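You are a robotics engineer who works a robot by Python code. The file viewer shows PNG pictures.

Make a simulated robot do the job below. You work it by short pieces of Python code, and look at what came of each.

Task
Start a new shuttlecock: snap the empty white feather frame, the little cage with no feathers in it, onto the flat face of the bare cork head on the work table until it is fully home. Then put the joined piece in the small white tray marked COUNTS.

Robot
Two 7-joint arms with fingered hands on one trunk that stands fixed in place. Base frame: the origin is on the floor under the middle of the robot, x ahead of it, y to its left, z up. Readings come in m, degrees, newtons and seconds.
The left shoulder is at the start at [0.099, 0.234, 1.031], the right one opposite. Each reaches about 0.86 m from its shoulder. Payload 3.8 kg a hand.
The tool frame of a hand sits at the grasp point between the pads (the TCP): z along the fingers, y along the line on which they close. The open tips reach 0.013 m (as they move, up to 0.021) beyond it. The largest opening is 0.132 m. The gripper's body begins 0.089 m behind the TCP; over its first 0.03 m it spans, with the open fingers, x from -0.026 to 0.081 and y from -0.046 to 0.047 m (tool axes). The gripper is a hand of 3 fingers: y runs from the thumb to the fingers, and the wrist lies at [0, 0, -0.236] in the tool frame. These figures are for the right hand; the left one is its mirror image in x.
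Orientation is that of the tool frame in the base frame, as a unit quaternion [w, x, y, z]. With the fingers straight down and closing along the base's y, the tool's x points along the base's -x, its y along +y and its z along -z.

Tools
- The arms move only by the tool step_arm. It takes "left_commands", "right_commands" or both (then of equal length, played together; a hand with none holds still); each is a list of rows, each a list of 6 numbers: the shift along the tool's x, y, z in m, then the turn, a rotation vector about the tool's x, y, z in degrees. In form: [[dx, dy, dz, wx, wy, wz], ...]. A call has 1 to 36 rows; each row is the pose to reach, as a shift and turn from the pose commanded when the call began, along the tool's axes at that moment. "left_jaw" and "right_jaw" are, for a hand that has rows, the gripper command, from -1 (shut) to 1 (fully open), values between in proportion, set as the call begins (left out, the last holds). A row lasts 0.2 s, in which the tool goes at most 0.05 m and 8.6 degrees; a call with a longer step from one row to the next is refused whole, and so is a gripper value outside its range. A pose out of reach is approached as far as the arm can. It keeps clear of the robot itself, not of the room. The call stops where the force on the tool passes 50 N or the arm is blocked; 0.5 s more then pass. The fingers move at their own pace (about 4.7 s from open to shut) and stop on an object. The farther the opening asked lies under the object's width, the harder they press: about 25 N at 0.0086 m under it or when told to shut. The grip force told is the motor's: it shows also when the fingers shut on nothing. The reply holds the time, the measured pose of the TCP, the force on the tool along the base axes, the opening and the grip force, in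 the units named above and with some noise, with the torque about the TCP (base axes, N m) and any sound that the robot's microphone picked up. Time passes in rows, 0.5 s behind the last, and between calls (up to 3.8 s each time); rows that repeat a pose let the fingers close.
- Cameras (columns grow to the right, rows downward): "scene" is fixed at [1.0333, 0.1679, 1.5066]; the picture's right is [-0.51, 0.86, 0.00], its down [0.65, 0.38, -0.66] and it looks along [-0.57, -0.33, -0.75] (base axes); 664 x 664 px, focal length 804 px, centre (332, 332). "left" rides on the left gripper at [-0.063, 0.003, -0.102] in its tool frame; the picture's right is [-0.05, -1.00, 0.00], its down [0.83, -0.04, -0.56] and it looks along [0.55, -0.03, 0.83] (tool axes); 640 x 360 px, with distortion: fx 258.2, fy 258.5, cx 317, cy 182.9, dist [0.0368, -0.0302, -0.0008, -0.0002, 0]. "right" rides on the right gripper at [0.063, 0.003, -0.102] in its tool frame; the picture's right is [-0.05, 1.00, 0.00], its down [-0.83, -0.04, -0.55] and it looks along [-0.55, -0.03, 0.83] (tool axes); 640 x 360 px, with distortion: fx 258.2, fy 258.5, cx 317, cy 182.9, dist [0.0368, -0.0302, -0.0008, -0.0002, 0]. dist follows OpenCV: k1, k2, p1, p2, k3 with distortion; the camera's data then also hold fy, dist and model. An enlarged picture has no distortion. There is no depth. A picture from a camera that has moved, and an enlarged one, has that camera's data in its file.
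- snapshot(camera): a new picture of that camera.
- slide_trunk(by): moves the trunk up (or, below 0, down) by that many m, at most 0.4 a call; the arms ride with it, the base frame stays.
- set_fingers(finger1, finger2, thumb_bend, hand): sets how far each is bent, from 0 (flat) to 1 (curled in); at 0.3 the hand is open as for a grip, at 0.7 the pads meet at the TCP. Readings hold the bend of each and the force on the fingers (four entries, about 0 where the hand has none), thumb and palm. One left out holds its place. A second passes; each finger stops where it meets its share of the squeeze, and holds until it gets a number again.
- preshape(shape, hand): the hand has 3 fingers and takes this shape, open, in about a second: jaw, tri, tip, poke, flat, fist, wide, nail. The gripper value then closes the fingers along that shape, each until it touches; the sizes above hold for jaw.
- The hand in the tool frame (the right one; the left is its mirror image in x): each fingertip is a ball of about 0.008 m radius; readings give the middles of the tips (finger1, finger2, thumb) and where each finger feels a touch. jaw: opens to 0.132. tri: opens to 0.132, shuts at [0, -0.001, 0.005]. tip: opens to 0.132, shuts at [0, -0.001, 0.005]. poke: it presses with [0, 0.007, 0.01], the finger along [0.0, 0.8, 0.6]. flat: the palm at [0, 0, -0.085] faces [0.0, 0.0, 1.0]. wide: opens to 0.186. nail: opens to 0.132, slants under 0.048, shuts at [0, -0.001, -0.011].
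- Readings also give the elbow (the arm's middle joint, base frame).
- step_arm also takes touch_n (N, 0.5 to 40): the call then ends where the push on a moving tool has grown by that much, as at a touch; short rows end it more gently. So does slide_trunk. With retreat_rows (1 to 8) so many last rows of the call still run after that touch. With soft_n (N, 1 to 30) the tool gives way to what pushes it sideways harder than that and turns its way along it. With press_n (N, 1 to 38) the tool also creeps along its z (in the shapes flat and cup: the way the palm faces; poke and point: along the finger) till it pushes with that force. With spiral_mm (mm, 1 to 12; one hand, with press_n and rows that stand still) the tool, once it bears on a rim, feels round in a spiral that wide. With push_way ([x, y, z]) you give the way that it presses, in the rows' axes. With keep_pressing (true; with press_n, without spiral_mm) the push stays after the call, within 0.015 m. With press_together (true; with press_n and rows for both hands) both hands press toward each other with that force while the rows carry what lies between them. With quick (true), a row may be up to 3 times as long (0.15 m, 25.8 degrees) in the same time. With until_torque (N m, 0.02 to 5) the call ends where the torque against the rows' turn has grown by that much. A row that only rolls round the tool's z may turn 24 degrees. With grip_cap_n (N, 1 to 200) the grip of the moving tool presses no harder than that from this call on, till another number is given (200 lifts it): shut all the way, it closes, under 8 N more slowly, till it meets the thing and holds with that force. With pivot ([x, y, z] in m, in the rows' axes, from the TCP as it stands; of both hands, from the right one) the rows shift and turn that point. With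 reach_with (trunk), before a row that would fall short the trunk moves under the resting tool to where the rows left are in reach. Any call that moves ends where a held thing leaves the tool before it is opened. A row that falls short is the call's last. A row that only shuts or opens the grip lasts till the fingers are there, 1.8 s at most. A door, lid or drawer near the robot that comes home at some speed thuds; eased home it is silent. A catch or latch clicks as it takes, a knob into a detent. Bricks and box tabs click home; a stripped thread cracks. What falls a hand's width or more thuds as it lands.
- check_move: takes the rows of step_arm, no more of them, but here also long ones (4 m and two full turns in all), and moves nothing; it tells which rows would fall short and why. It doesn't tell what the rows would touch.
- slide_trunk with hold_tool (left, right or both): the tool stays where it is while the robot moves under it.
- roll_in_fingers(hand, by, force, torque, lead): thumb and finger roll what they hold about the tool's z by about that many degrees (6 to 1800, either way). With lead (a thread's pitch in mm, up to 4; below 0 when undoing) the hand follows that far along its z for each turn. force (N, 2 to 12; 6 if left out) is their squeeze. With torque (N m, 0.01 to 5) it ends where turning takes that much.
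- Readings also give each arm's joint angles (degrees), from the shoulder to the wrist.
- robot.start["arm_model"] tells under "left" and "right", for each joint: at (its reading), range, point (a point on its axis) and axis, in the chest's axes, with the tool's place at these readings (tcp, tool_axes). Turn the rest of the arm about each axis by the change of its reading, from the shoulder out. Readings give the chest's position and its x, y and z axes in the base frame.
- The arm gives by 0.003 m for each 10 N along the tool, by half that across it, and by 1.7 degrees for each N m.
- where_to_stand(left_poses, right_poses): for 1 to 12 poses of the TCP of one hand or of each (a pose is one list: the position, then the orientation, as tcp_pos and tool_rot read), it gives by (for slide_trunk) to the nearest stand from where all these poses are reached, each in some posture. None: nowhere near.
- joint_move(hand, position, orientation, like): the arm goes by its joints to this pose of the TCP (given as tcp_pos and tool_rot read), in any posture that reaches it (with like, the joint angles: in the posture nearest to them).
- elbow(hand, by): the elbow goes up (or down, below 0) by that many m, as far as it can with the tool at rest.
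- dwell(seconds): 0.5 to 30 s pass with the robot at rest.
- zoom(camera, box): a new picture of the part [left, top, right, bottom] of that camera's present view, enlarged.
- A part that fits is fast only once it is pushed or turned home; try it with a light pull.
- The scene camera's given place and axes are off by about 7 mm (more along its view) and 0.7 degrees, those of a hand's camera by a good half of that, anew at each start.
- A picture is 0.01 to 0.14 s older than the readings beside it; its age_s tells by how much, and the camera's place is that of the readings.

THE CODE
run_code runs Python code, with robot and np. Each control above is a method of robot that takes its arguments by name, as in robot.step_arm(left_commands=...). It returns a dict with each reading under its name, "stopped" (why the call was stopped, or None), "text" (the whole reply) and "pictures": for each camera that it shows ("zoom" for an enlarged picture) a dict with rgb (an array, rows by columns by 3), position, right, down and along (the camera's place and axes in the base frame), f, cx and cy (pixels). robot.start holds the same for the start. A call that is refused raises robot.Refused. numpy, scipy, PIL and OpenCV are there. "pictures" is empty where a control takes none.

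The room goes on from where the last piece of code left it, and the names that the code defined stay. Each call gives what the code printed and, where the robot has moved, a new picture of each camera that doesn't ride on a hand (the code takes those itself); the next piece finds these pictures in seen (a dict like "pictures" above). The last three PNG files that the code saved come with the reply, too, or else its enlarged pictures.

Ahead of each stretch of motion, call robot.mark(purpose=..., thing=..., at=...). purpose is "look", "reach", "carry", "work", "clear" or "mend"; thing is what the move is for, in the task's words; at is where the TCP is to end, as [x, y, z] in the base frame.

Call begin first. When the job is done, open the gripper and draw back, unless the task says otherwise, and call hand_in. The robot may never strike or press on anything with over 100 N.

Request:
begin()

```text
The code runs in /workdir/runs/start0.
time_s: 0.0
left_tcp_pos: [0.429, 0.0951, 1.0009]
left_tool_rot: [0.0, 0.0, 1.0, 0.0]
left_force: [-0.4, 0.4, 0.3]
left_wrist_torque: [-0.01, 0.0, -0.01]
left_opening: 0.1318
left_gripper_force: 0.0
left_shape: jaw
left_bend: [0.3, 0.3, 0.3]
left_finger forces: [0.1, 0.0, 0.1, 0.0, 0.1, 0.1]
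left_fingertips: [[-0.0119, 0.0744, 0.0051], [0.0117, 0.0738, 0.0053], [0.0, -0.0749, 0.0045]]
left_joint angles: [123.3, 55.2, -48.4, 107.8, -69.5, 115.2, -2.7]
left_elbow: [0.3891, 0.3603, 1.0999]
right_tcp_pos: [0.5198, -0.3311, 1.0137]
right_tool_rot: [0.0, -0.001, 1.0, 0.0]
right_force: [0.0, -0.4, -0.4]
right_wrist_torque: [-0.01, -0.03, 0.03]
right_opening: 0.132
right_gripper_force: 0.0
right_shape: jaw
right_bend: [0.3, 0.3, 0.3]
right_finger forces: [0.0, 0.0, 0.0, 0.0, 0.0, 0.1]
right_fingertips: [[0.0117, 0.0742, 0.005], [-0.0124, 0.0745, 0.0049], [-0.0006, -0.0751, 0.0043]]
right_joint angles: [121.7, 82.9, -57.8, 88.9, 104.0, -115.2, -50.9]
right_elbow: [0.2933, -0.4744, 1.1206]
trunk travel left (down, up): [-0.324, 0.157]
chest position: [0.0518, 0.0006, 1.0239]
chest axes: [[0.8573, -0.0002, -0.5148], [0.0002, 1.0, 0.0], [0.5148, -0.0001, 0.8573]]
at 0 s; pictures: scene
```

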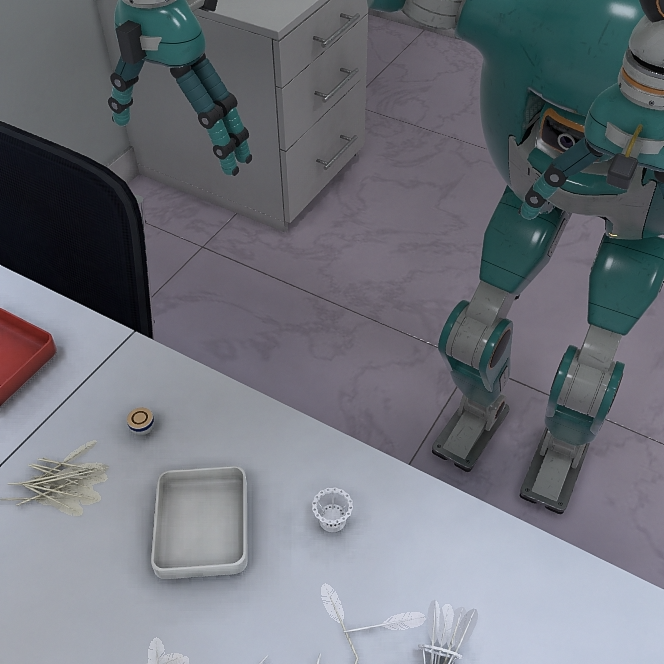

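```python
from PIL import Image
def save(p,name):
    Image.fromarray(p['rgb']).save(name)
r=robot.zoom(camera='scene',box=[100,380,180,460]); save(r['pictures']['zoom'],'a.png'); print({k:v for k,v in r['pictures']['zoom'].items() if k!='rgb'}, r['pictures']['zoom']['rgb'].shape)
r=robot.zoom(camera='scene',box=[292,470,372,550]); save(r['pictures']['zoom'],'b.png')
r=robot.zoom(camera='scene',box=[120,440,280,600]); save(r['pictures']['zoom'],'c.png')
print(robot.start.keys())
print(robot.start['arm_model'])
```

```text
{'position': array([1.0333, 0.1679, 1.5066]), 'right': array([-0.5087,  0.861 ,  0.    ]), 'down': array([ 0.6489,  0.3834, -0.6572]), 'along': array([-0.5659, -0.3343, -0.7537]), 'f': 6674.4, 'cx': 1925.6, 'cy': -398.4, 'age_s': 0.08} (664, 664, 3)
dict_keys(['stopped', 'text', 'time_s', 'left_tcp_pos', 'left_tool_rot', 'left_force', 'left_wrist_torque', 'left_opening', 'left_gripper_force', 'left_shape', 'left_bend', 'left_finger forces', 'left_fingertips', 'left_joint angles', 'left_elbow', 'right_tcp_pos', 'right_tool_rot', 'right_force', 'right_wrist_torque', 'right_opening', 'right_gripper_force', 'right_shape', 'right_bend', 'right_finger forces', 'right_fingertips', 'right_joint angles', 'right_elbow', 'trunk travel left (down, up)', 'chest position', 'chest axes', 'pictures', 'arm_model'])
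{'left': {'at': [123.33, 55.2, -48.4, 107.83, -69.48, 115.16, -2.69], 'range': [[-66.0, 170.0], [-23.0, 147.0], [-147.0, 147.0], [2.0, 144.0], [-164.0, 164.0], [-115.0, 115.0], [-172.0, 172.0]], 'point': [[0.02, 0.1739, 0.0], [0.037, 0.2336, 0.0302], [0.1007, 0.2781, 0.0878], [0.2499, 0.3583, 0.2399], [0.2512, 0.2779, 0.2989], [0.2143, 0.0949, 0.3771], [0.2426, 0.0949, 0.3299]], 'axis': [[0.0, -0.9553, -0.2955], [-0.5495, -0.2469, 0.7982], [-0.6583, -0.4604, -0.5956], [0.7525, -0.3814, -0.5369], [0.1825, 0.9041, -0.3865], [0.8564, 0.0469, 0.5142], [-0.5147, 0.0001, 0.8573]], 'slides': [False, False, False, False, False, False, False], 'tcp': [0.3359, 0.0949, 0.1745], 'tool_axes': [[-0.8573, 0.0001, -0.5147], [0.0002, 1.0, -0.0001], [0.5147, -0.0001, -0.8573]]}, 'right': {'at': [121.73, 82.9, -57.81, 88.91, 104.02, -115.17, -50.88], 'range': [[-66.0, 170.0], [-23.0, 147.0], [-147.0, 147.0], [2.0, 144.0], [-164.0, 164.0], [-115.0, 115.0], [-172.0, 172.0]], 'point': [[0.02, -0.1739, 0.0], [0.0374, -0.2337, 0.0297], [0.0712, -0.3118, 0.0758], [0.1613, -0.4765, 0.2044], [0.2078, -0.4463, 0.2873], [0.2852, -0.3307, 0.4343], [0.3136, -0.3308, 0.3872]], 'axis': [[0.0, -0.9553, 0.2955], [0.526, -0.2513, -0.8125], [0.3499, -0.8068, 0.4761], [-0.8581, -0.0721, 0.5085], [0.3825, 0.571, 0.7264], [0.5404, -0.776, 0.3254], [0.5157, -0.0002, -0.8568]], 'slides': [False, False, False, False, False, False, False], 'tcp': [0.4071, -0.3308, 0.2318], 'tool_axes': [[-0.8568, 0.0002, -0.5157], [0.0003, 1.0, 0.0], [0.5157, -0.0002, -0.8568]]}}
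at 0 s; pictures: a.png, b.png, c.png
```

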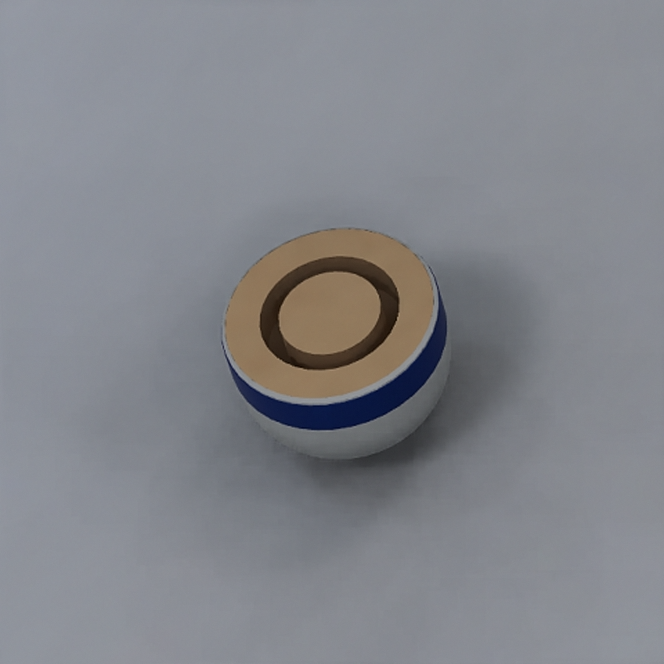

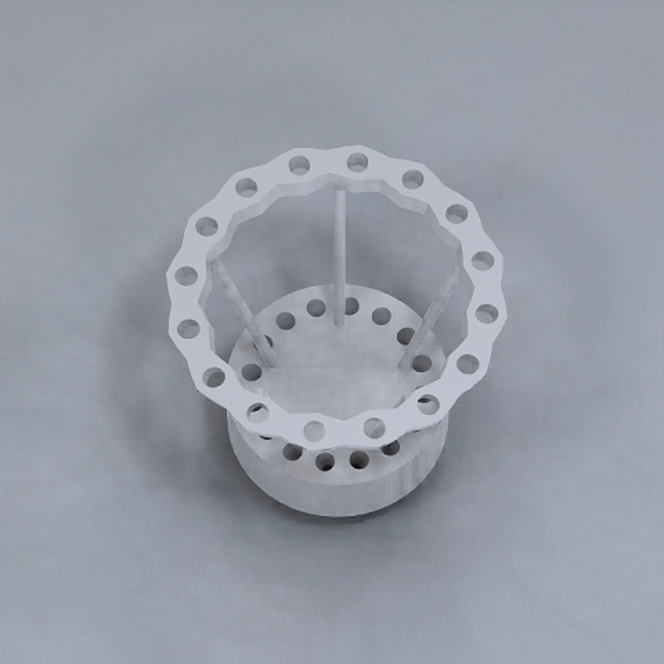

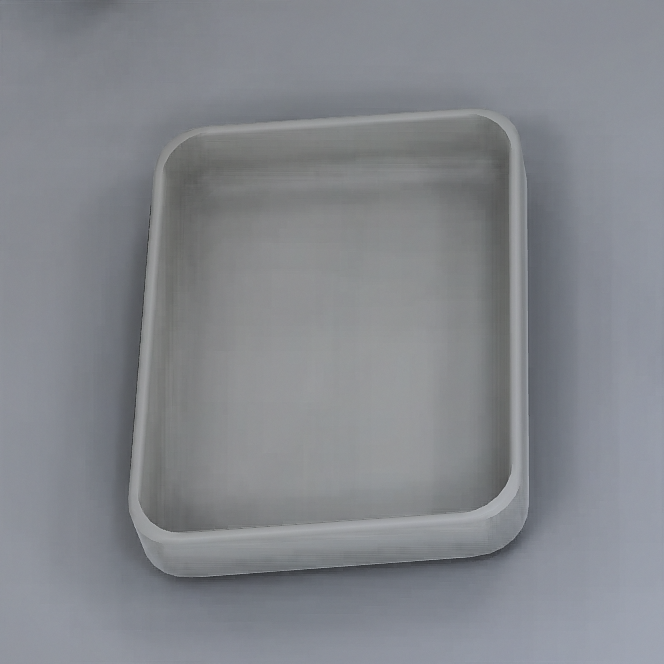

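```python
L0=robot.snapshot(camera='left')['pictures']['left']; save(L0,'a.png')
R0=robot.snapshot(camera='right')['pictures']['right']; save(R0,'b.png')
S0=robot.snapshot(camera='scene')['pictures']['scene']
for p in (L0,R0,S0): print({k:v for k,v in p.items() if k!='rgb'})
```

```text
{'position': array([0.4909, 0.0989, 1.1026]), 'right': array([ 5.100e-02, -9.987e-01, -1.000e-04]), 'down': array([-0.8312, -0.0425,  0.5543]), 'along': array([-0.5536, -0.0283, -0.8323]), 'f': 258.2, 'cx': 317.0, 'cy': 182.9, 'fy': 258.5, 'dist': array([ 0.0368, -0.0302, -0.0008, -0.0002,  0.    ]), 'model': 'radial', 'age_s': 0.03}
{'position': array([ 0.4568, -0.327 ,  1.1164]), 'right': array([ 5.330e-02,  9.986e-01, -9.000e-04]), 'down': array([ 0.8305, -0.0438,  0.5552]), 'along': array([ 0.5544, -0.0303, -0.8317]), 'f': 258.2, 'cx': 317.0, 'cy': 182.9, 'fy': 258.5, 'dist': array([ 0.0368, -0.0302, -0.0008, -0.0002,  0.    ]), 'model': 'radial', 'age_s': 0.024}
{'position': array([1.0333, 0.1679, 1.5066]), 'right': array([-0.5087,  0.861 ,  0.    ]), 'down': array([ 0.6489,  0.3834, -0.6572]), 'along': array([-0.5659, -0.3343, -0.7537]), 'f': 804.1, 'cx': 332.0, 'cy': 332.0, 'age_s': 0.08}
at 0 s; pictures: a.png, b.png
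```

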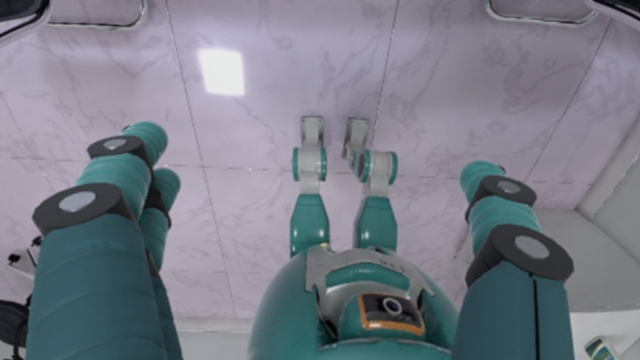

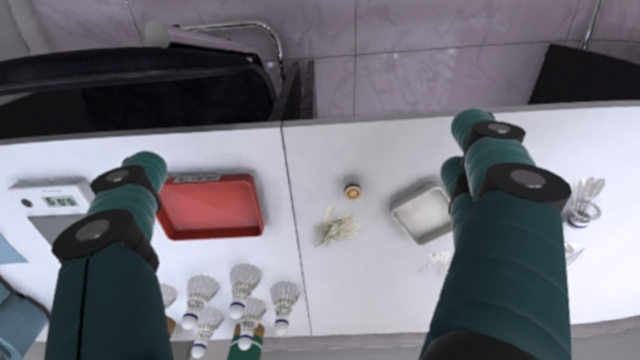

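```python
Z1=robot.zoom(camera='right',box=[380,165,470,255])['pictures']['zoom']; save(Z1,'a.png')
Z2=robot.zoom(camera='right',box=[322,160,382,220])['pictures']['zoom']; save(Z2,'b.png')
Z3=robot.zoom(camera='right',box=[140,140,300,260])['pictures']['zoom']; save(Z3,'c.png')
for p in (Z1,Z2,Z3): print({k:v for k,v in p.items() if k!='rgb'},p['rgb'].shape)
```

```text
{'position': array([ 0.4568, -0.327 ,  1.1164]), 'right': array([ 5.330e-02,  9.986e-01, -9.000e-04]), 'down': array([ 0.8305, -0.0438,  0.5552]), 'along': array([ 0.5544, -0.0303, -0.8317]), 'f': 1033.7, 'cx': -109.3, 'cy': 71.2, 'age_s': 0.024} (358, 640, 3)
{'position': array([ 0.4568, -0.327 ,  1.1164]), 'right': array([ 5.330e-02,  9.986e-01, -9.000e-04]), 'down': array([ 0.8305, -0.0438,  0.5552]), 'along': array([ 0.5544, -0.0303, -0.8317]), 'f': 1547.3, 'cx': 110.6, 'cy': 136.6, 'age_s': 0.024} (358, 640, 3)
{'position': array([ 0.4568, -0.327 ,  1.1164]), 'right': array([ 5.330e-02,  9.986e-01, -9.000e-04]), 'down': array([ 0.8305, -0.0438,  0.5552]), 'along': array([ 0.5544, -0.0303, -0.8317]), 'f': 773.7, 'cx': 607.5, 'cy': 128.0, 'age_s': 0.024} (358, 640, 3)
at 0 s; pictures: a.png, b.png, c.png
```

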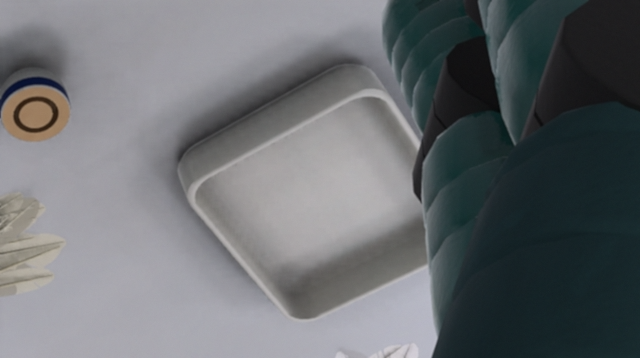

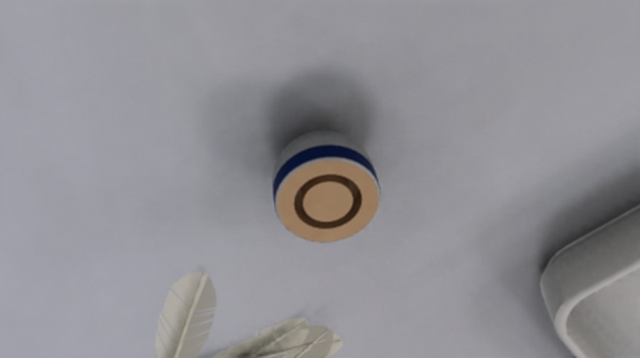

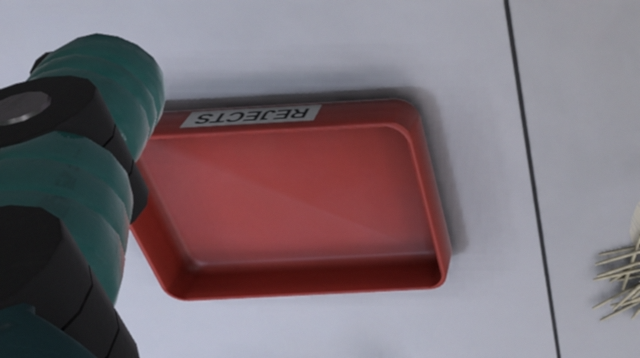

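```python
import cv2
from scipy.spatial.transform import Rotation as Rot
from scipy.optimize import least_squares
def ray(p,u,v):
    if 'dist' in p:
        K=np.array([[p['f'],0,p['cx']],[0,p.get('fy',p['f']),p['cy']],[0,0,1]])
        x,y=cv2.undistortPoints(np.array([[[u,v]]],float),K,np.array(p['dist'],float))[0,0]
    else:
        x,y=(u-p['cx'])/p['f'],(v-p['cy'])/p['f']
    d=np.array(p['along'])+x*np.array(p['right'])+y*np.array(p['down'])
    return np.array(p['position'],float),d/np.linalg.norm(d)
def proj(p,X):
    X=np.atleast_2d(X)-np.array(p['position'])
    c=np.stack([X@p['right'],X@p['down'],X@p['along']],1)
    if 'dist' in p:
        K=np.array([[p['f'],0,p['cx']],[0,p.get('fy',p['f']),p['cy']],[0,0,1]])
        return cv2.projectPoints(c,np.zeros(3),np.zeros(3),K,np.array(p['dist'],float))[0][:,0]
    return np.stack([p['cx']+p['f']*c[:,0]/c[:,2],p['cy']+p['f']*c[:,1]/c[:,2]],1)
def tri(*rays):
    A=np.zeros((3,3));b=np.zeros(3)
    for o,d in rays:
        M=np.eye(3)-np.outer(d,d);A+=M;b+=M@o
    X=np.linalg.solve(A,b)
    return X,[np.linalg.norm(np.cross(X-o,d)) for o,d in rays]
def onz(p,u,v,z):
    o,d=ray(p,u,v);return o+d*(z-o[2])/d[2]
SC=robot.zoom(camera='scene',box=[100,380,180,460])['pictures']['zoom']
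SF=robot.zoom(camera='scene',box=[292,470,372,550])['pictures']['zoom']
ST=robot.zoom(camera='scene',box=[120,440,280,600])['pictures']['zoom']
print(tri(ray(SC,330,313),ray(Z2,328,201)))
# tray corners rim
print(tri(ray(ST,170,140),ray(Z1,190,192)))
print(tri(ray(ST,140,530),ray(Z1,300,320)))
print(tri(ray(ST,510,120),ray(Z1,375,90)))
# table seam at front edge
print(tri(ray(S0,135,332),ray(R0,282,126)))
X=tri(ray(SC,330,313),ray(Z2,328,201))[0]
print('cork dia',np.linalg.norm(onz(SC,224,335,X[2])-onz(SC,438,295,X[2])), np.linalg.norm(onz(Z2,275,203,X[2])-onz(Z2,380,196,X[2])))
save(robot.zoom(camera='right',box=[500,150,640,280])['pictures']['zoom'],'a.png')
save(robot.zoom(camera='scene',box=[300,464,500,664])['pictures']['zoom'],'b.png')
save(robot.zoom(camera='right',box=[0,140,160,280])['pictures']['zoom'],'c.png')
```

```text
(array([ 0.70323391, -0.27817317,  0.77794355]), [np.float64(0.004530029105579248), np.float64(0.004530029105579229)])
(array([ 0.7476632 , -0.21234273,  0.77857609]), [np.float64(0.003918455590641575), np.float64(0.003918455590641646)])
(array([ 0.83182137, -0.15276228,  0.77679902]), [np.float64(0.0025935032613162183), np.float64(0.002593503261316172)])
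(array([ 0.69954141, -0.14303602,  0.77663593]), [np.float64(0.0045393063101075255), np.float64(0.004539306310107496)])
(array([ 0.59325154, -0.38234545,  0.75269575]), [np.float64(0.004627050489164999), np.float64(0.004627050489165158)])
cork dia 0.028092741640172593 0.028293769254273897
at 0 s; pictures: a.png, b.png, c.png
```

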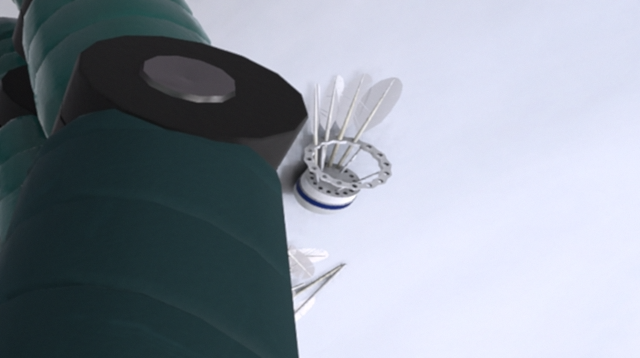

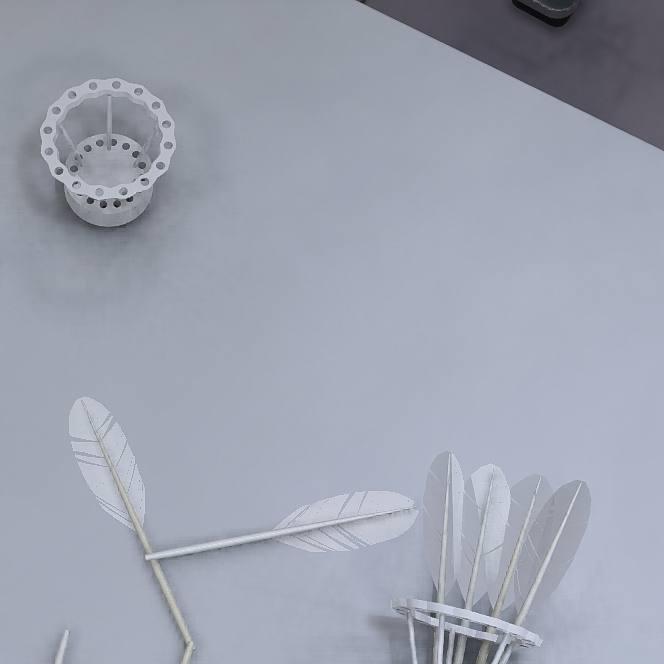

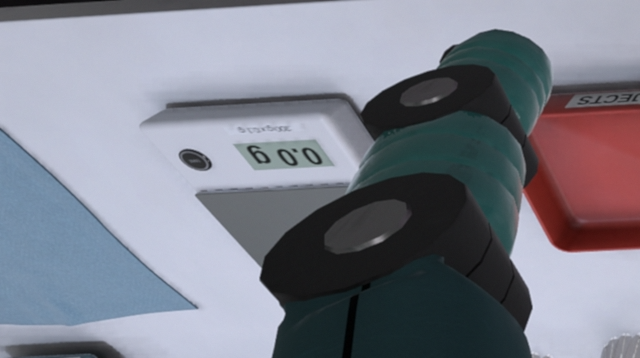

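```python
top=np.array([(357,162),(413,179),(456,213),(483,261),(486,313),(467,364),(428,404),(374,428),(314,431),(257,412),(213,377),(188,328),(186,276),(206,226),(246,187),(299,165)],float)
bas=np.array([(349,306),(381,315),(406,335),(421,363),(358,460),(325,462),(292,452),(251,372),(285,320),(316,307)],float)
def circ(P):
    A=np.c_[2*P[:,0],2*P[:,1],np.ones(len(P))];b=(P[:,:2]**2).sum(1)
    s=np.linalg.lstsq(A,b,rcond=None)[0];r=np.sqrt(s[2]+s[0]**2+s[1]**2)
    return s[:2],r,np.std(np.linalg.norm(P[:,:2]-s[:2],axis=1))
for z in (0.780,0.785,0.79):
    print('top',z,circ(np.array([onz(SF,u,v,z) for u,v in top])))
for z in (0.76,0.765,0.77):
    print('base',z,circ(np.array([onz(SF,u,v,z) for u,v in bas])))
def ring(c,r,n=(0,0,1),N=90):
    n=np.array(n,float);n/=np.linalg.norm(n)
    a=np.cross(n,[0,1,0.01]);a/=np.linalg.norm(a);b=np.cross(n,a)
    t=np.linspace(0,2*np.pi,N)
    return np.array(c)+r*(np.outer(np.cos(t),a)+np.outer(np.sin(t),b))
def overlay(p,curves,name,s=1.5):
    im=cv2.resize(p['rgb'],None,fx=s,fy=s,interpolation=cv2.INTER_CUBIC)
    cols=[(255,0,0),(0,200,0),(0,0,255),(255,0,255),(255,160,0),(0,220,220)]
    for i,C in enumerate(curves):
        for u,v in proj(p,C):
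            cv2.circle(im,(int(round(u*s)),int(round(v*s))),1,cols[i%6],-1)
    Image.fromarray(im).save(name)
def enh(p,name,s=1.5):
    im=p['rgb'].astype(float);lo,hi=np.percentile(im,0.5),np.percentile(im,99.8)
    im=np.clip((im-lo)/(hi-lo),0,1)*255
    Image.fromarray(cv2.resize(im.astype(np.uint8),None,fx=s,fy=s,interpolation=cv2.INTER_CUBIC)).save(name)
enh(SF,'a.png');enh(SC,'b.png')
```

```text
top 0.78 (array([ 0.68745787, -0.03584949]), np.float64(0.01844417012966836), np.float64(4.428716737410311e-05))
top 0.785 (array([ 0.68983773, -0.03444742]), np.float64(0.01831724905803274), np.float64(4.3982411198938255e-05))
top 0.79 (array([ 0.6922176 , -0.03304534]), np.float64(0.018190327986416684), np.float64(4.3677655023789876e-05))
base 0.76 (array([ 0.6884196, -0.035106 ]), np.float64(0.010805627693261355), np.float64(4.59227290338584e-05))
base 0.765 (array([ 0.69072927, -0.03374647]), np.float64(0.010733262118024426), np.float64(4.561518329966527e-05))
base 0.77 (array([ 0.69303895, -0.03238693]), np.float64(0.010660896542791155), np.float64(4.530763756543231e-05))
at 0 s; pictures: a.png, b.png
```

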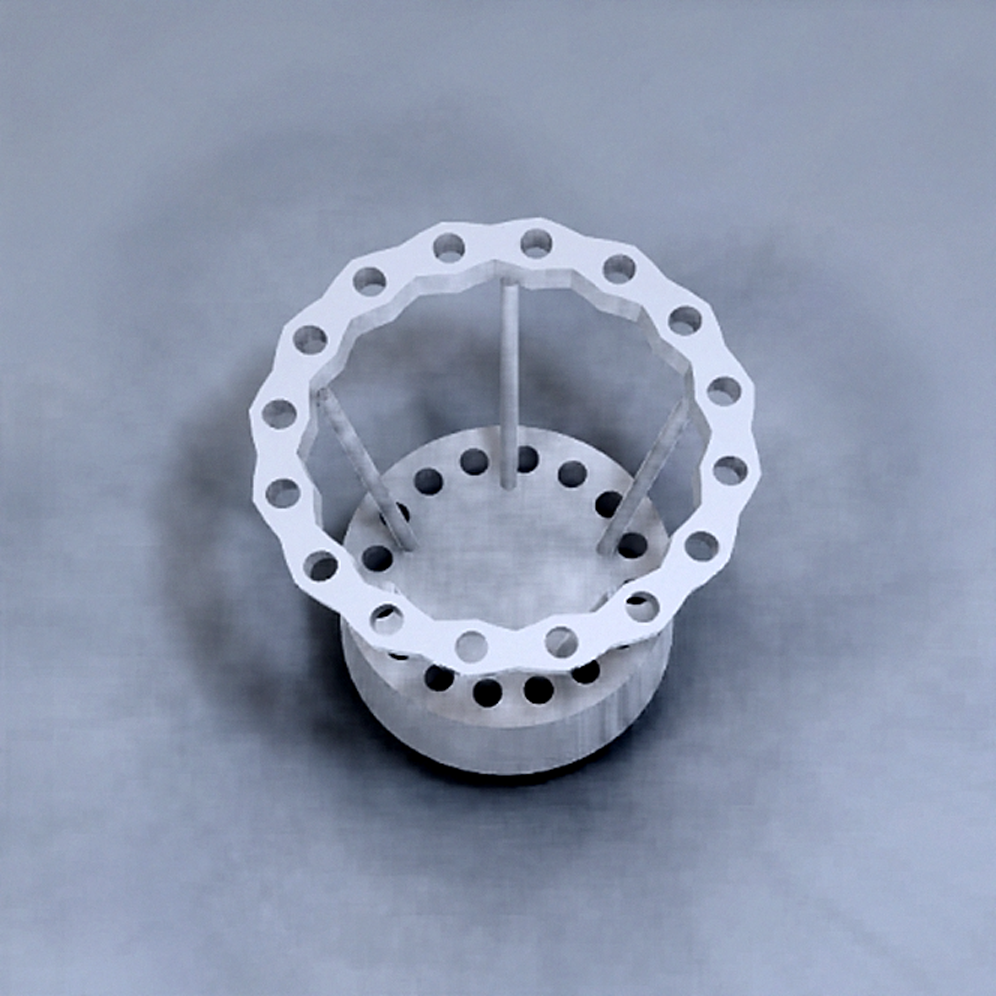

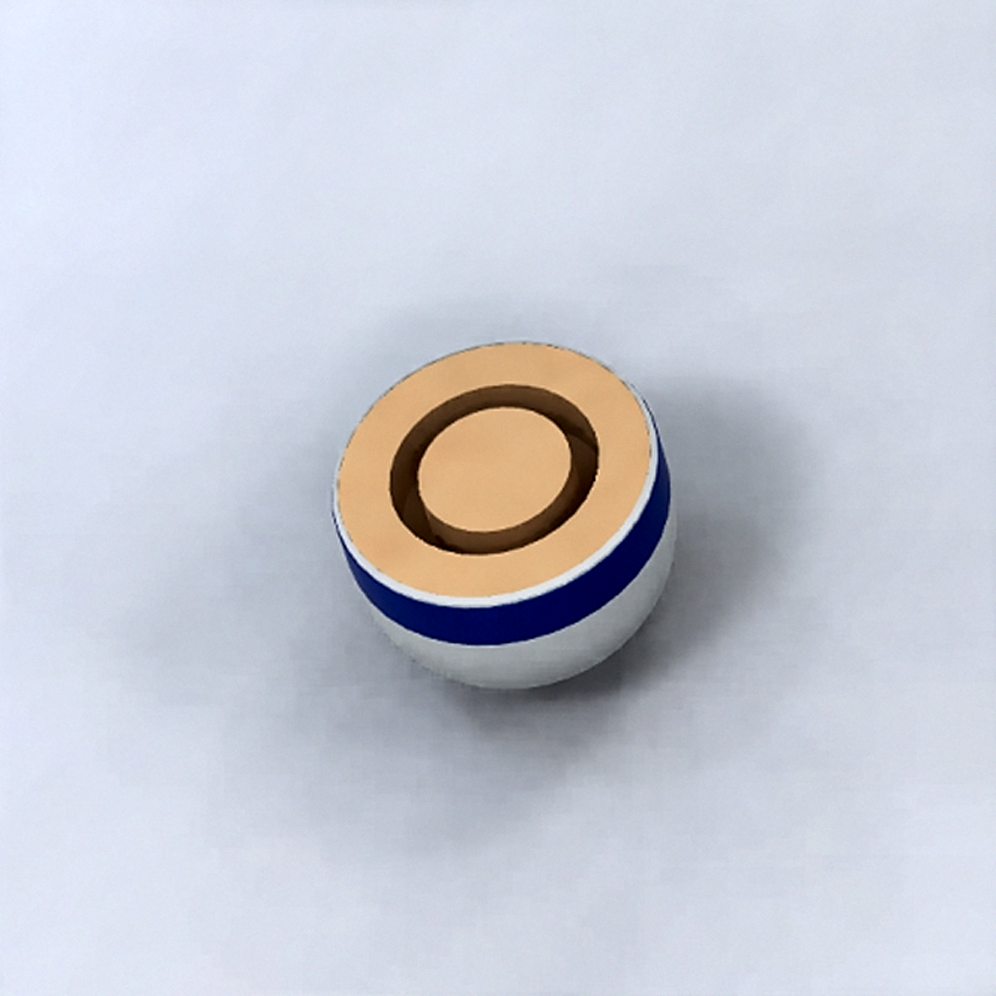

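```python
c=onz(SC,330,313,0.776);print(c)
def sph(c,r,lo=-90,hi=0):
    return np.vstack([ring(c+[0,0,r*np.sin(a)],r*np.cos(a),N=60) for a in np.radians(np.linspace(lo,hi,7))])
overlay(SC,[ring(c,0.0135),ring(c,0.0087),ring(c,0.0063),ring(c-[0,0,0.005],0.0135),sph(c-[0,0,0.007],0.0135)],'a.png')
f=np.array([0.6907,-0.0338,0.765])
overlay(SF,[ring(f,0.0135),ring(f-[0,0,0.008],0.0135),ring(f+[0,0,0.022],0.0207),ring(f+[0,0,0.022],0.016),ring(f+[0,0,0.019],0.016)],'b.png')
c2=onz(Z2,328,201,0.776);print(c2)
overlay(Z2,[ring(c2,0.0135),ring(c2,0.0087),ring(c2,0.0063),ring(c2-[0,0,0.005],0.0135),sph(c2-[0,0,0.007],0.0135)],'c.png',s=2)
```

```text
[ 0.70059378 -0.27491113  0.776     ]
[ 0.70785553 -0.28146434  0.776     ]
at 0 s; pictures: a.png, b.png, c.png
```

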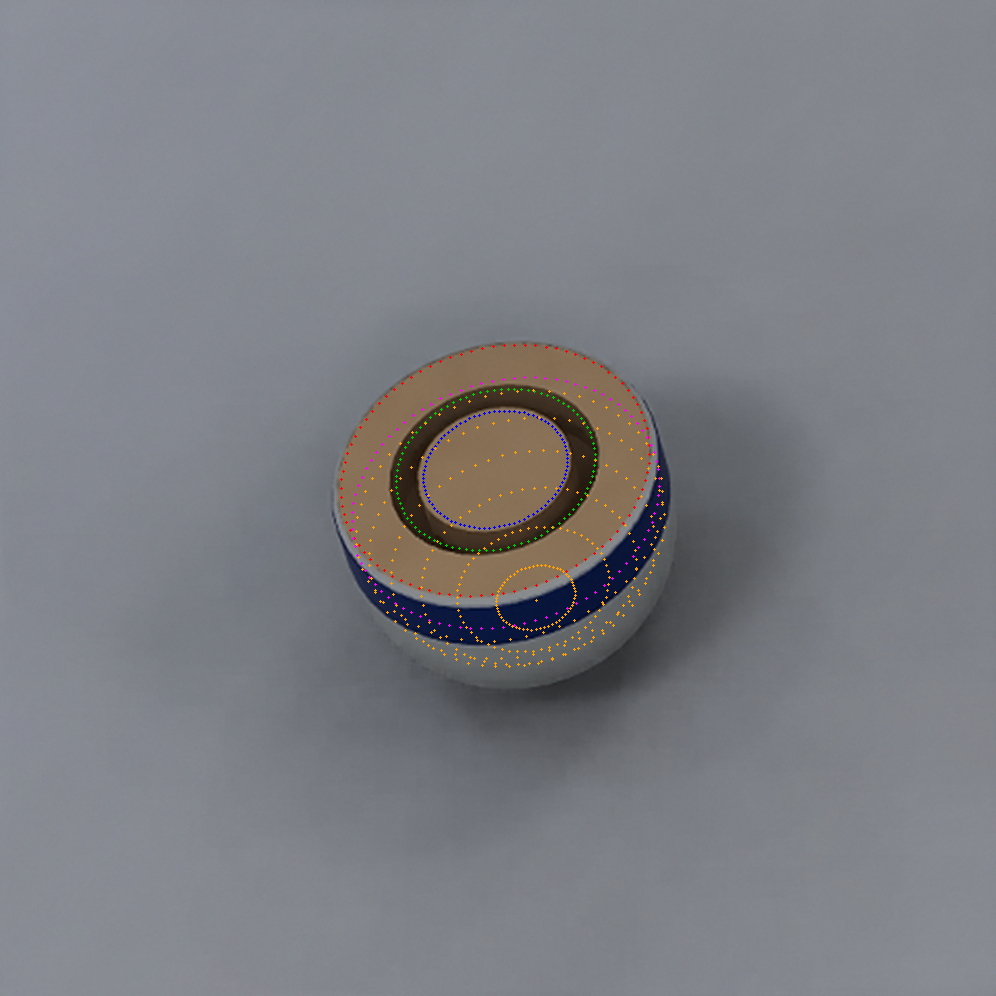

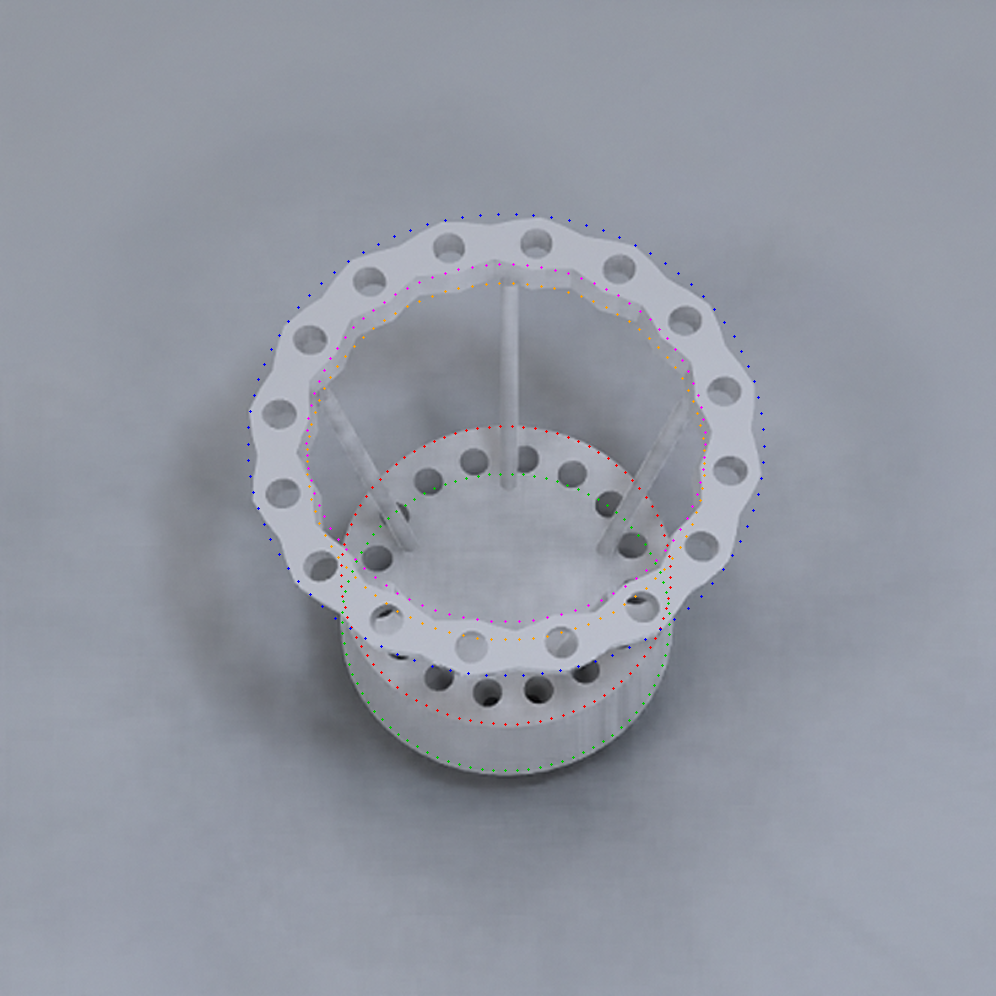

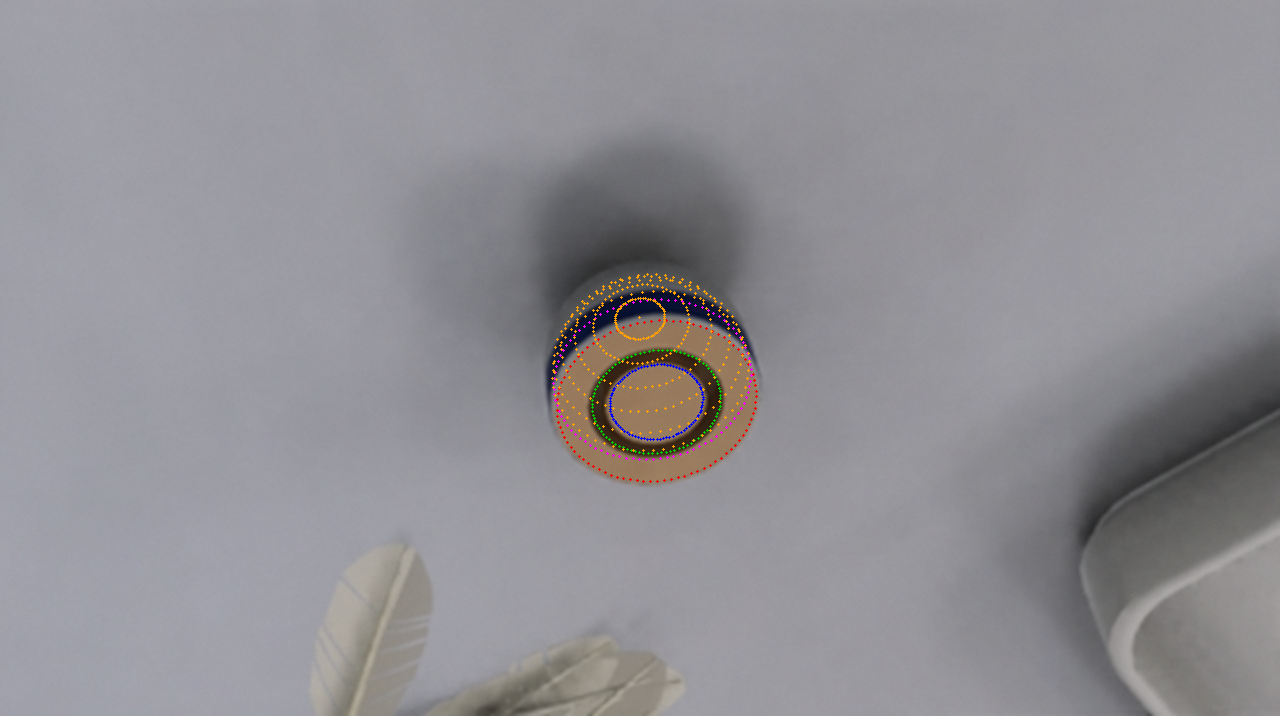

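```python
def Rdown(yaw=0,pitch=0):
    return Rot.from_euler('z',yaw,degrees=True)*Rot.from_euler('y',-pitch,degrees=True)*Rot.from_quat([0,1,0,0])
def q(R):
    x,y,z,w=R.as_quat();return [w,x,y,z]
def Rq(qq):
    return Rot.from_quat([qq[1],qq[2],qq[3],qq[0]])
for yaw in (0,25,50):
    poses=[[0.69,-0.035,0.87],[0.69,-0.035,0.795],[0.704,-0.278,0.87],[0.704,-0.278,0.81],[0.765,-0.148,0.86],[0.765,-0.148,0.81]]
    r=robot.where_to_stand(right_poses=[p+q(Rdown(yaw)) for p in poses]);print(yaw,r['text'])
P0=np.array(robot.start['right_tcp_pos']);Q0=Rq(robot.start['right_tool_rot'])
def row(P0,Q0,P,Q):
    return list(Q0.inv().apply(np.array(P)-P0))+list(np.degrees((Q0.inv()*Q).as_rotvec()))
for yaw in (0,25,50):
    print(yaw,robot.check_move(right_commands=[row(P0,Q0,p,Rdown(yaw)) for p in poses])['text'])
save(robot.zoom(camera='scene',box=[80,0,280,200])['pictures']['zoom'],'a.png')
```

```text
0 by: None
25 by: None
50 by: None
0 right hand would fall short: row 1, 5, 6 (row 1: the arm is stretched; short by 0.008 m and 0.0 degrees; no clear posture reaches the last pose from here; it does with the tool turned by [0.0, -30.0, 0.0] degrees about the base axes; with reach_with the robot looks for a place from which the rows are in reach)
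right fingertips at the last pose, as now bent (base frame): [[0.754, -0.074, 0.805], [0.778, -0.074, 0.805], [0.765, -0.223, 0.806]]
25 right hand would fall short: row 1, 5, 6 (row 1: the arm is stretched; short by 0.008 m and 0.0 degrees; no clear posture reaches the last pose from here; it does with the tool turned by [13.0, -27.0, 0.0] degrees about the base axes; with reach_with the robot looks for a place from which the rows are in reach)
right fingertips at the last pose, as now bent (base frame): [[0.723, -0.086, 0.805], [0.745, -0.076, 0.805], [0.797, -0.216, 0.806]]
50 right hand would fall short: row 1, 5, 6 (row 1: the arm is stretched; short by 0.008 m and 1.0 degrees; no clear posture reaches the last pose from here; it does with the tool turned by [3.0, -30.0, 0.0] degrees about the base axes; with reach_with the robot looks for a place from which the rows are in reach)
right fingertips at the last pose, as now bent (base frame): [[0.701, -0.11, 0.805], [0.717, -0.091, 0.805], [0.823, -0.197, 0.806]]
at 0 s; pictures: scene, a.png
```

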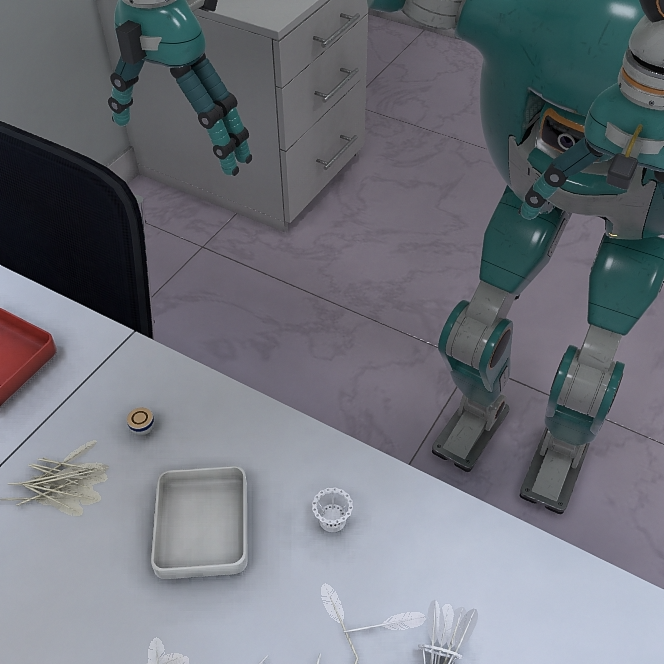

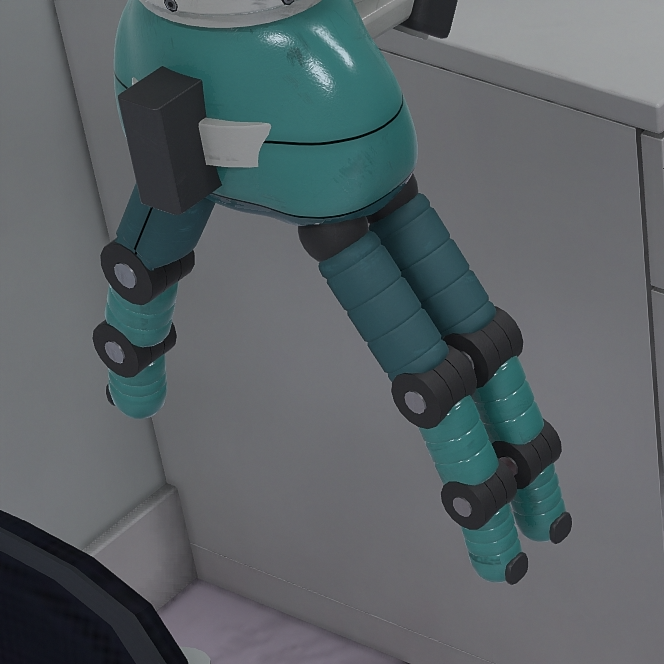

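```python
for P in ([0.69,-0.035,0.87],[0.695,-0.035,0.795],[0.705,-0.035,0.795],[0.715,-0.035,0.795],[0.73,-0.035,0.795],[0.72,-0.148,0.815],[0.73,-0.148,0.815],[0.74,-0.148,0.815],[0.75,-0.148,0.815],[0.765,-0.148,0.815],[0.72,-0.28,0.815],[0.74,-0.28,0.815]):
    r=robot.where_to_stand(right_poses=[P+q(Rdown(0))])
    print(P,r['text'],'|',robot.check_move(right_commands=[row(P0,Q0,P,Rdown(0))])['text'].split('\n')[0][:200])
for pit in (5,10,15,20):
    P=[0.765,-0.148,0.83]
    print(pit,robot.check_move(right_commands=[row(P0,Q0,P,Rdown(0,pit))])['text'].split('\n')[0][:160], Rdown(0,pit).apply([0,0,1]))
```

```text
[0.69, -0.035, 0.87] by: None | right hand would fall short: row 1 (row 1: the arm is stretched; short by 0.008 m and 0.0 degrees; no clear posture reaches the last pose from here; it does with the tool turned by [11.0, -11.0, 0.0] 
[0.695, -0.035, 0.795] by: None | right hand would fall short: row 1 (row 1: the arm is stretched; short by 0.009 m and 0.0 degrees; the last pose is in reach with the trunk moved by -0.05 m; with reach_with the robot looks for a plac
[0.705, -0.035, 0.795] by: None | right hand would fall short: row 1 (row 1: the arm is stretched; short by 0.023 m and 0.0 degrees; no clear posture reaches the last pose from here; it does with the tool turned by [21.0, -21.0, 0.0] 
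[0.715, -0.035, 0.795] by: None | right hand would fall short: row 1 (row 1: the arm is stretched; short by 0.037 m and 0.0 degrees; no clear posture reaches the last pose from here; it does with the tool turned by [21.0, -21.0, 0.0] 
[0.73, -0.035, 0.795] by: None | right hand would fall short: row 1 (row 1: the arm is stretched; short by 0.059 m and 0.0 degrees; no clear posture reaches the last pose from here; it does with the tool turned by [21.0, -21.0, 0.0] 
[0.72, -0.148, 0.815] by: None | right hand would fall short: row 1 (row 1: the arm is stretched; short by 0.008 m and 0.0 degrees; the last pose is in reach with the trunk moved by -0.05 m; with reach_with the robot looks for a plac
[0.73, -0.148, 0.815] by: None | right hand would fall short: row 1 (row 1: the arm is stretched; short by 0.022 m and 0.0 degrees; no clear posture reaches the last pose from here; it does with the tool turned by [0.0, -15.0, 0.0] d
[0.74, -0.148, 0.815] by: None | right hand would fall short: row 1 (row 1: the arm is stretched; short by 0.037 m and 0.0 degrees; no clear posture reaches the last pose from here; it does with the tool turned by [21.0, -21.0, 0.0] 
[0.75, -0.148, 0.815] by: None | right hand would fall short: row 1 (row 1: the arm is stretched; short by 0.052 m and 0.0 degrees; no clear posture reaches the last pose from here; it does with the tool turned by [21.0, -21.0, 0.0] 
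[0.765, -0.148, 0.815] by: None | right hand would fall short: row 1 (row 1: the arm is stretched; short by 0.072 m and 0.0 degrees; no clear posture reaches the last pose from here; it does with the tool turned by [0.0, -30.0, 0.0] d
[0.72, -0.28, 0.815] by: None | every row is in reach
[0.74, -0.28, 0.815] by: None | right hand would fall short: row 1 (row 1: the arm is stretched; short by 0.029 m and 0.0 degrees; no clear posture reaches the last pose from here; it does with the tool turned by [21.0, -21.0, 0.0] 
5 right hand would fall short: row 1 (row 1: the arm is stretched; short by 0.044 m and 1.0 degrees; no clear posture reaches the last pose from here; it does wit [ 0.08715574  0.         -0.9961947 ]
10 right hand would fall short: row 1 (row 1: the arm is stretched; short by 0.014 m and 0.0 degrees; no clear posture reaches the last pose from here; it does wit [ 0.17364818  0.         -0.98480775]
15 every row is in reach [ 0.25881905  0.         -0.96592583]
20 every row is in reach [ 0.34202014  0.         -0.93969262]
at 0 s; pictures: scene
```

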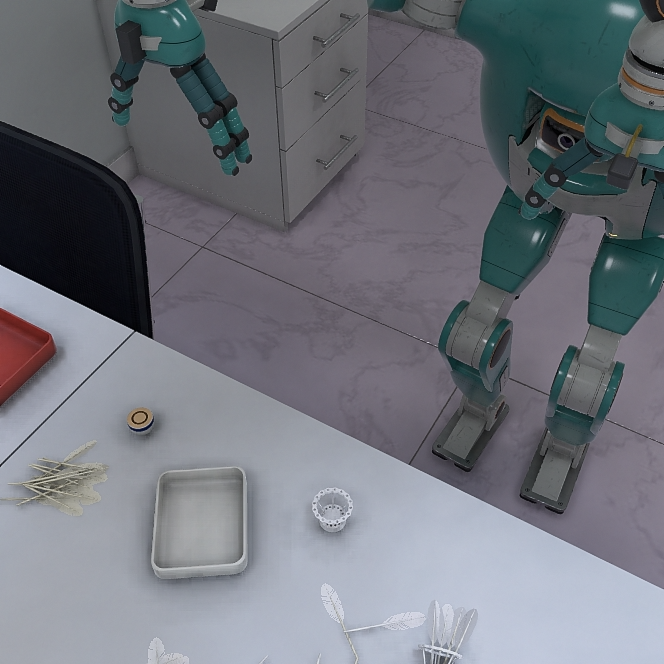

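```python
from scipy.spatial.transform import Slerp
from scipy.interpolate import CubicSpline
Pc,Qc=P0.copy(),Q0
def ease(n):
    t=np.arange(1,n+1)/n;return 3*t**2-2*t**3
def path(P,Q,n,ctrl=()):
    pts=[Pc]+[np.array(c,float) for c in ctrl]+[np.array(P,float)]
    sl=Slerp([0,1],Rot.concatenate([Qc,Q]));out=[]
    for s in ease(n):
        b=list(pts)
        while len(b)>1:b=[(1-s)*b[i]+s*b[i+1] for i in range(len(b)-1)]
        out.append(row(Pc,Qc,b[0],sl(min(s,1))))
    return out
def show(r):
    for k in ('stopped','time_s','right_tcp_pos','right_tool_rot','right_force','right_wrist_torque','right_opening','right_gripper_force','right_finger forces','right_fingertips','right_joint angles','chest position'):
        print(k,r.get(k))
def go(P,Q,n,ctrl=(),**kw):
    global Pc,Qc,last
    last=robot.step_arm(right_commands=path(P,Q,n,ctrl),**kw)
    Pc,Qc=np.array(P,float),Q
    return last
def jaw(o): return o/0.066-1
QG=Rdown(22,5)
pre=np.array([0.690,-0.040,0.862])
chk=robot.check_move(right_commands=path(pre,QG,14)+[row(Pc,Qc,[0.696,-0.039,0.795],QG),row(Pc,Qc,[0.703,-0.035,0.795],QG)])
print(chk['text'])
if 'every row' in chk['text']:
    robot.mark(purpose='reach',thing='empty white feather frame',at=[0.696,-0.039,0.795])
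    r=go(pre,QG,14,right_jaw=jaw(0.058));print(r['text'])
    R1=robot.snapshot(camera='right')['pictures']['right'];save(R1,'a.png')
    r1=r
```

```text
every row is in reach
right fingertips at the last pose, as now bent (base frame): [[0.665, 0.029, 0.789], [0.688, 0.038, 0.791], [0.732, -0.105, 0.791]]
time_s: 3.2
left_tcp_pos: [0.429, 0.0952, 1.001]
left_tool_rot: [0.0, 0.0, 1.0, 0.0]
left_force: [-0.1, -0.4, -0.8]
left_wrist_torque: [-0.04, -0.01, 0.0]
left_opening: 0.1318
left_gripper_force: 0.1
left_shape: jaw
left_bend: [0.3, 0.3, 0.3]
left_finger forces: [0.0, 0.1, 0.0, 0.0, 0.0, 0.1]
left_fingertips: [[-0.0119, 0.0744, 0.0051], [0.0117, 0.0738, 0.0053], [0.0, -0.0749, 0.0045]]
left_joint angles: [123.2, 55.2, -48.5, 107.9, -69.6, 115.1, -2.7]
left_elbow: [0.3912, 0.3605, 1.1028]
right_tcp_pos: [0.6899, -0.0394, 0.8626]
right_tool_rot: [0.043, -0.188, 0.981, 0.008]
right_force: [-0.1, -0.1, 0.1]
right_wrist_torque: [-0.01, -0.04, 0.0]
right_opening: 0.057
right_gripper_force: 0.2
right_shape: jaw
right_bend: [0.53, 0.53, 0.53]
right_finger forces: [0.0, 0.1, 0.0, 0.0, 0.1, 0.0]
right_fingertips: [[0.0118, 0.0355, 0.0042], [-0.0116, 0.035, 0.0057], [0.0001, -0.0369, 0.0045]]
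right_joint angles: [125.0, 27.2, -72.3, 37.2, 89.0, -91.8, -74.2]
right_elbow: [0.419, -0.2016, 1.0637]
right joints allow a turn about the tool's z of: [240.0, -90.0]
trunk travel left (down, up): [-0.324, 0.157]
chest position: [0.0512, -0.0, 1.0254]
chest axes: [[0.8578, -0.0001, -0.514], [0.0, 1.0, -0.0002], [0.514, 0.0001, 0.8578]]
at 3 s; pictures: scene, a.png
```

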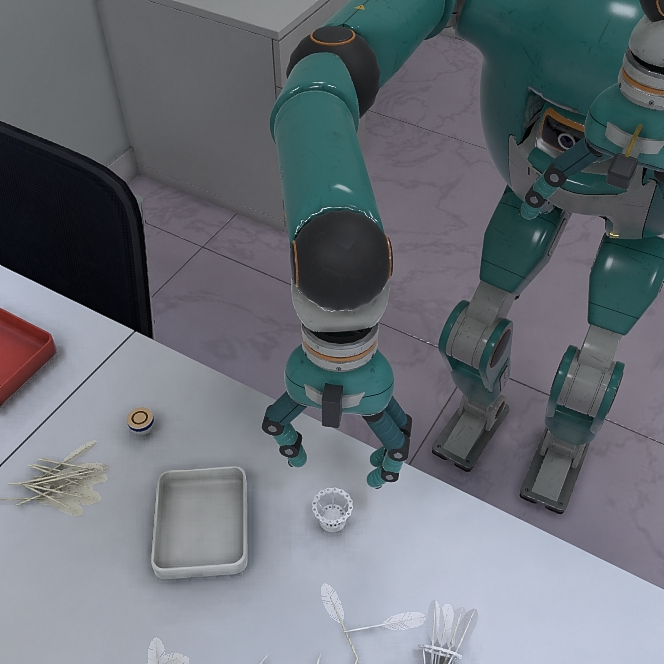

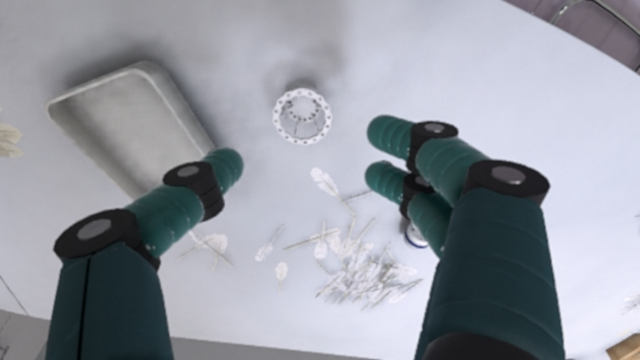

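```python
H1=robot.zoom(camera='right',box=[262,76,342,156])['pictures']['zoom']; enh(H1,'a.png',2)
H1t=robot.zoom(camera='right',box=[40,50,240,210])['pictures']['zoom']; enh(H1t,'b.png',2)
S1=robot.zoom(camera='scene',box=[260,400,420,560])['pictures']['zoom']
def tips(r):
    return np.array(r['right_tcp_pos'])+Rq(r['right_tool_rot']).apply(np.array(r['right_fingertips']))
def balls(p,T,rad=0.008):
    return [ring(t,rad,t-np.array(p['position']),N=40) for t in T]
overlay(S1,balls(S1,tips(r1)),'c.png')
```

```text
at 3 s; pictures: a.png, b.png, c.png
```

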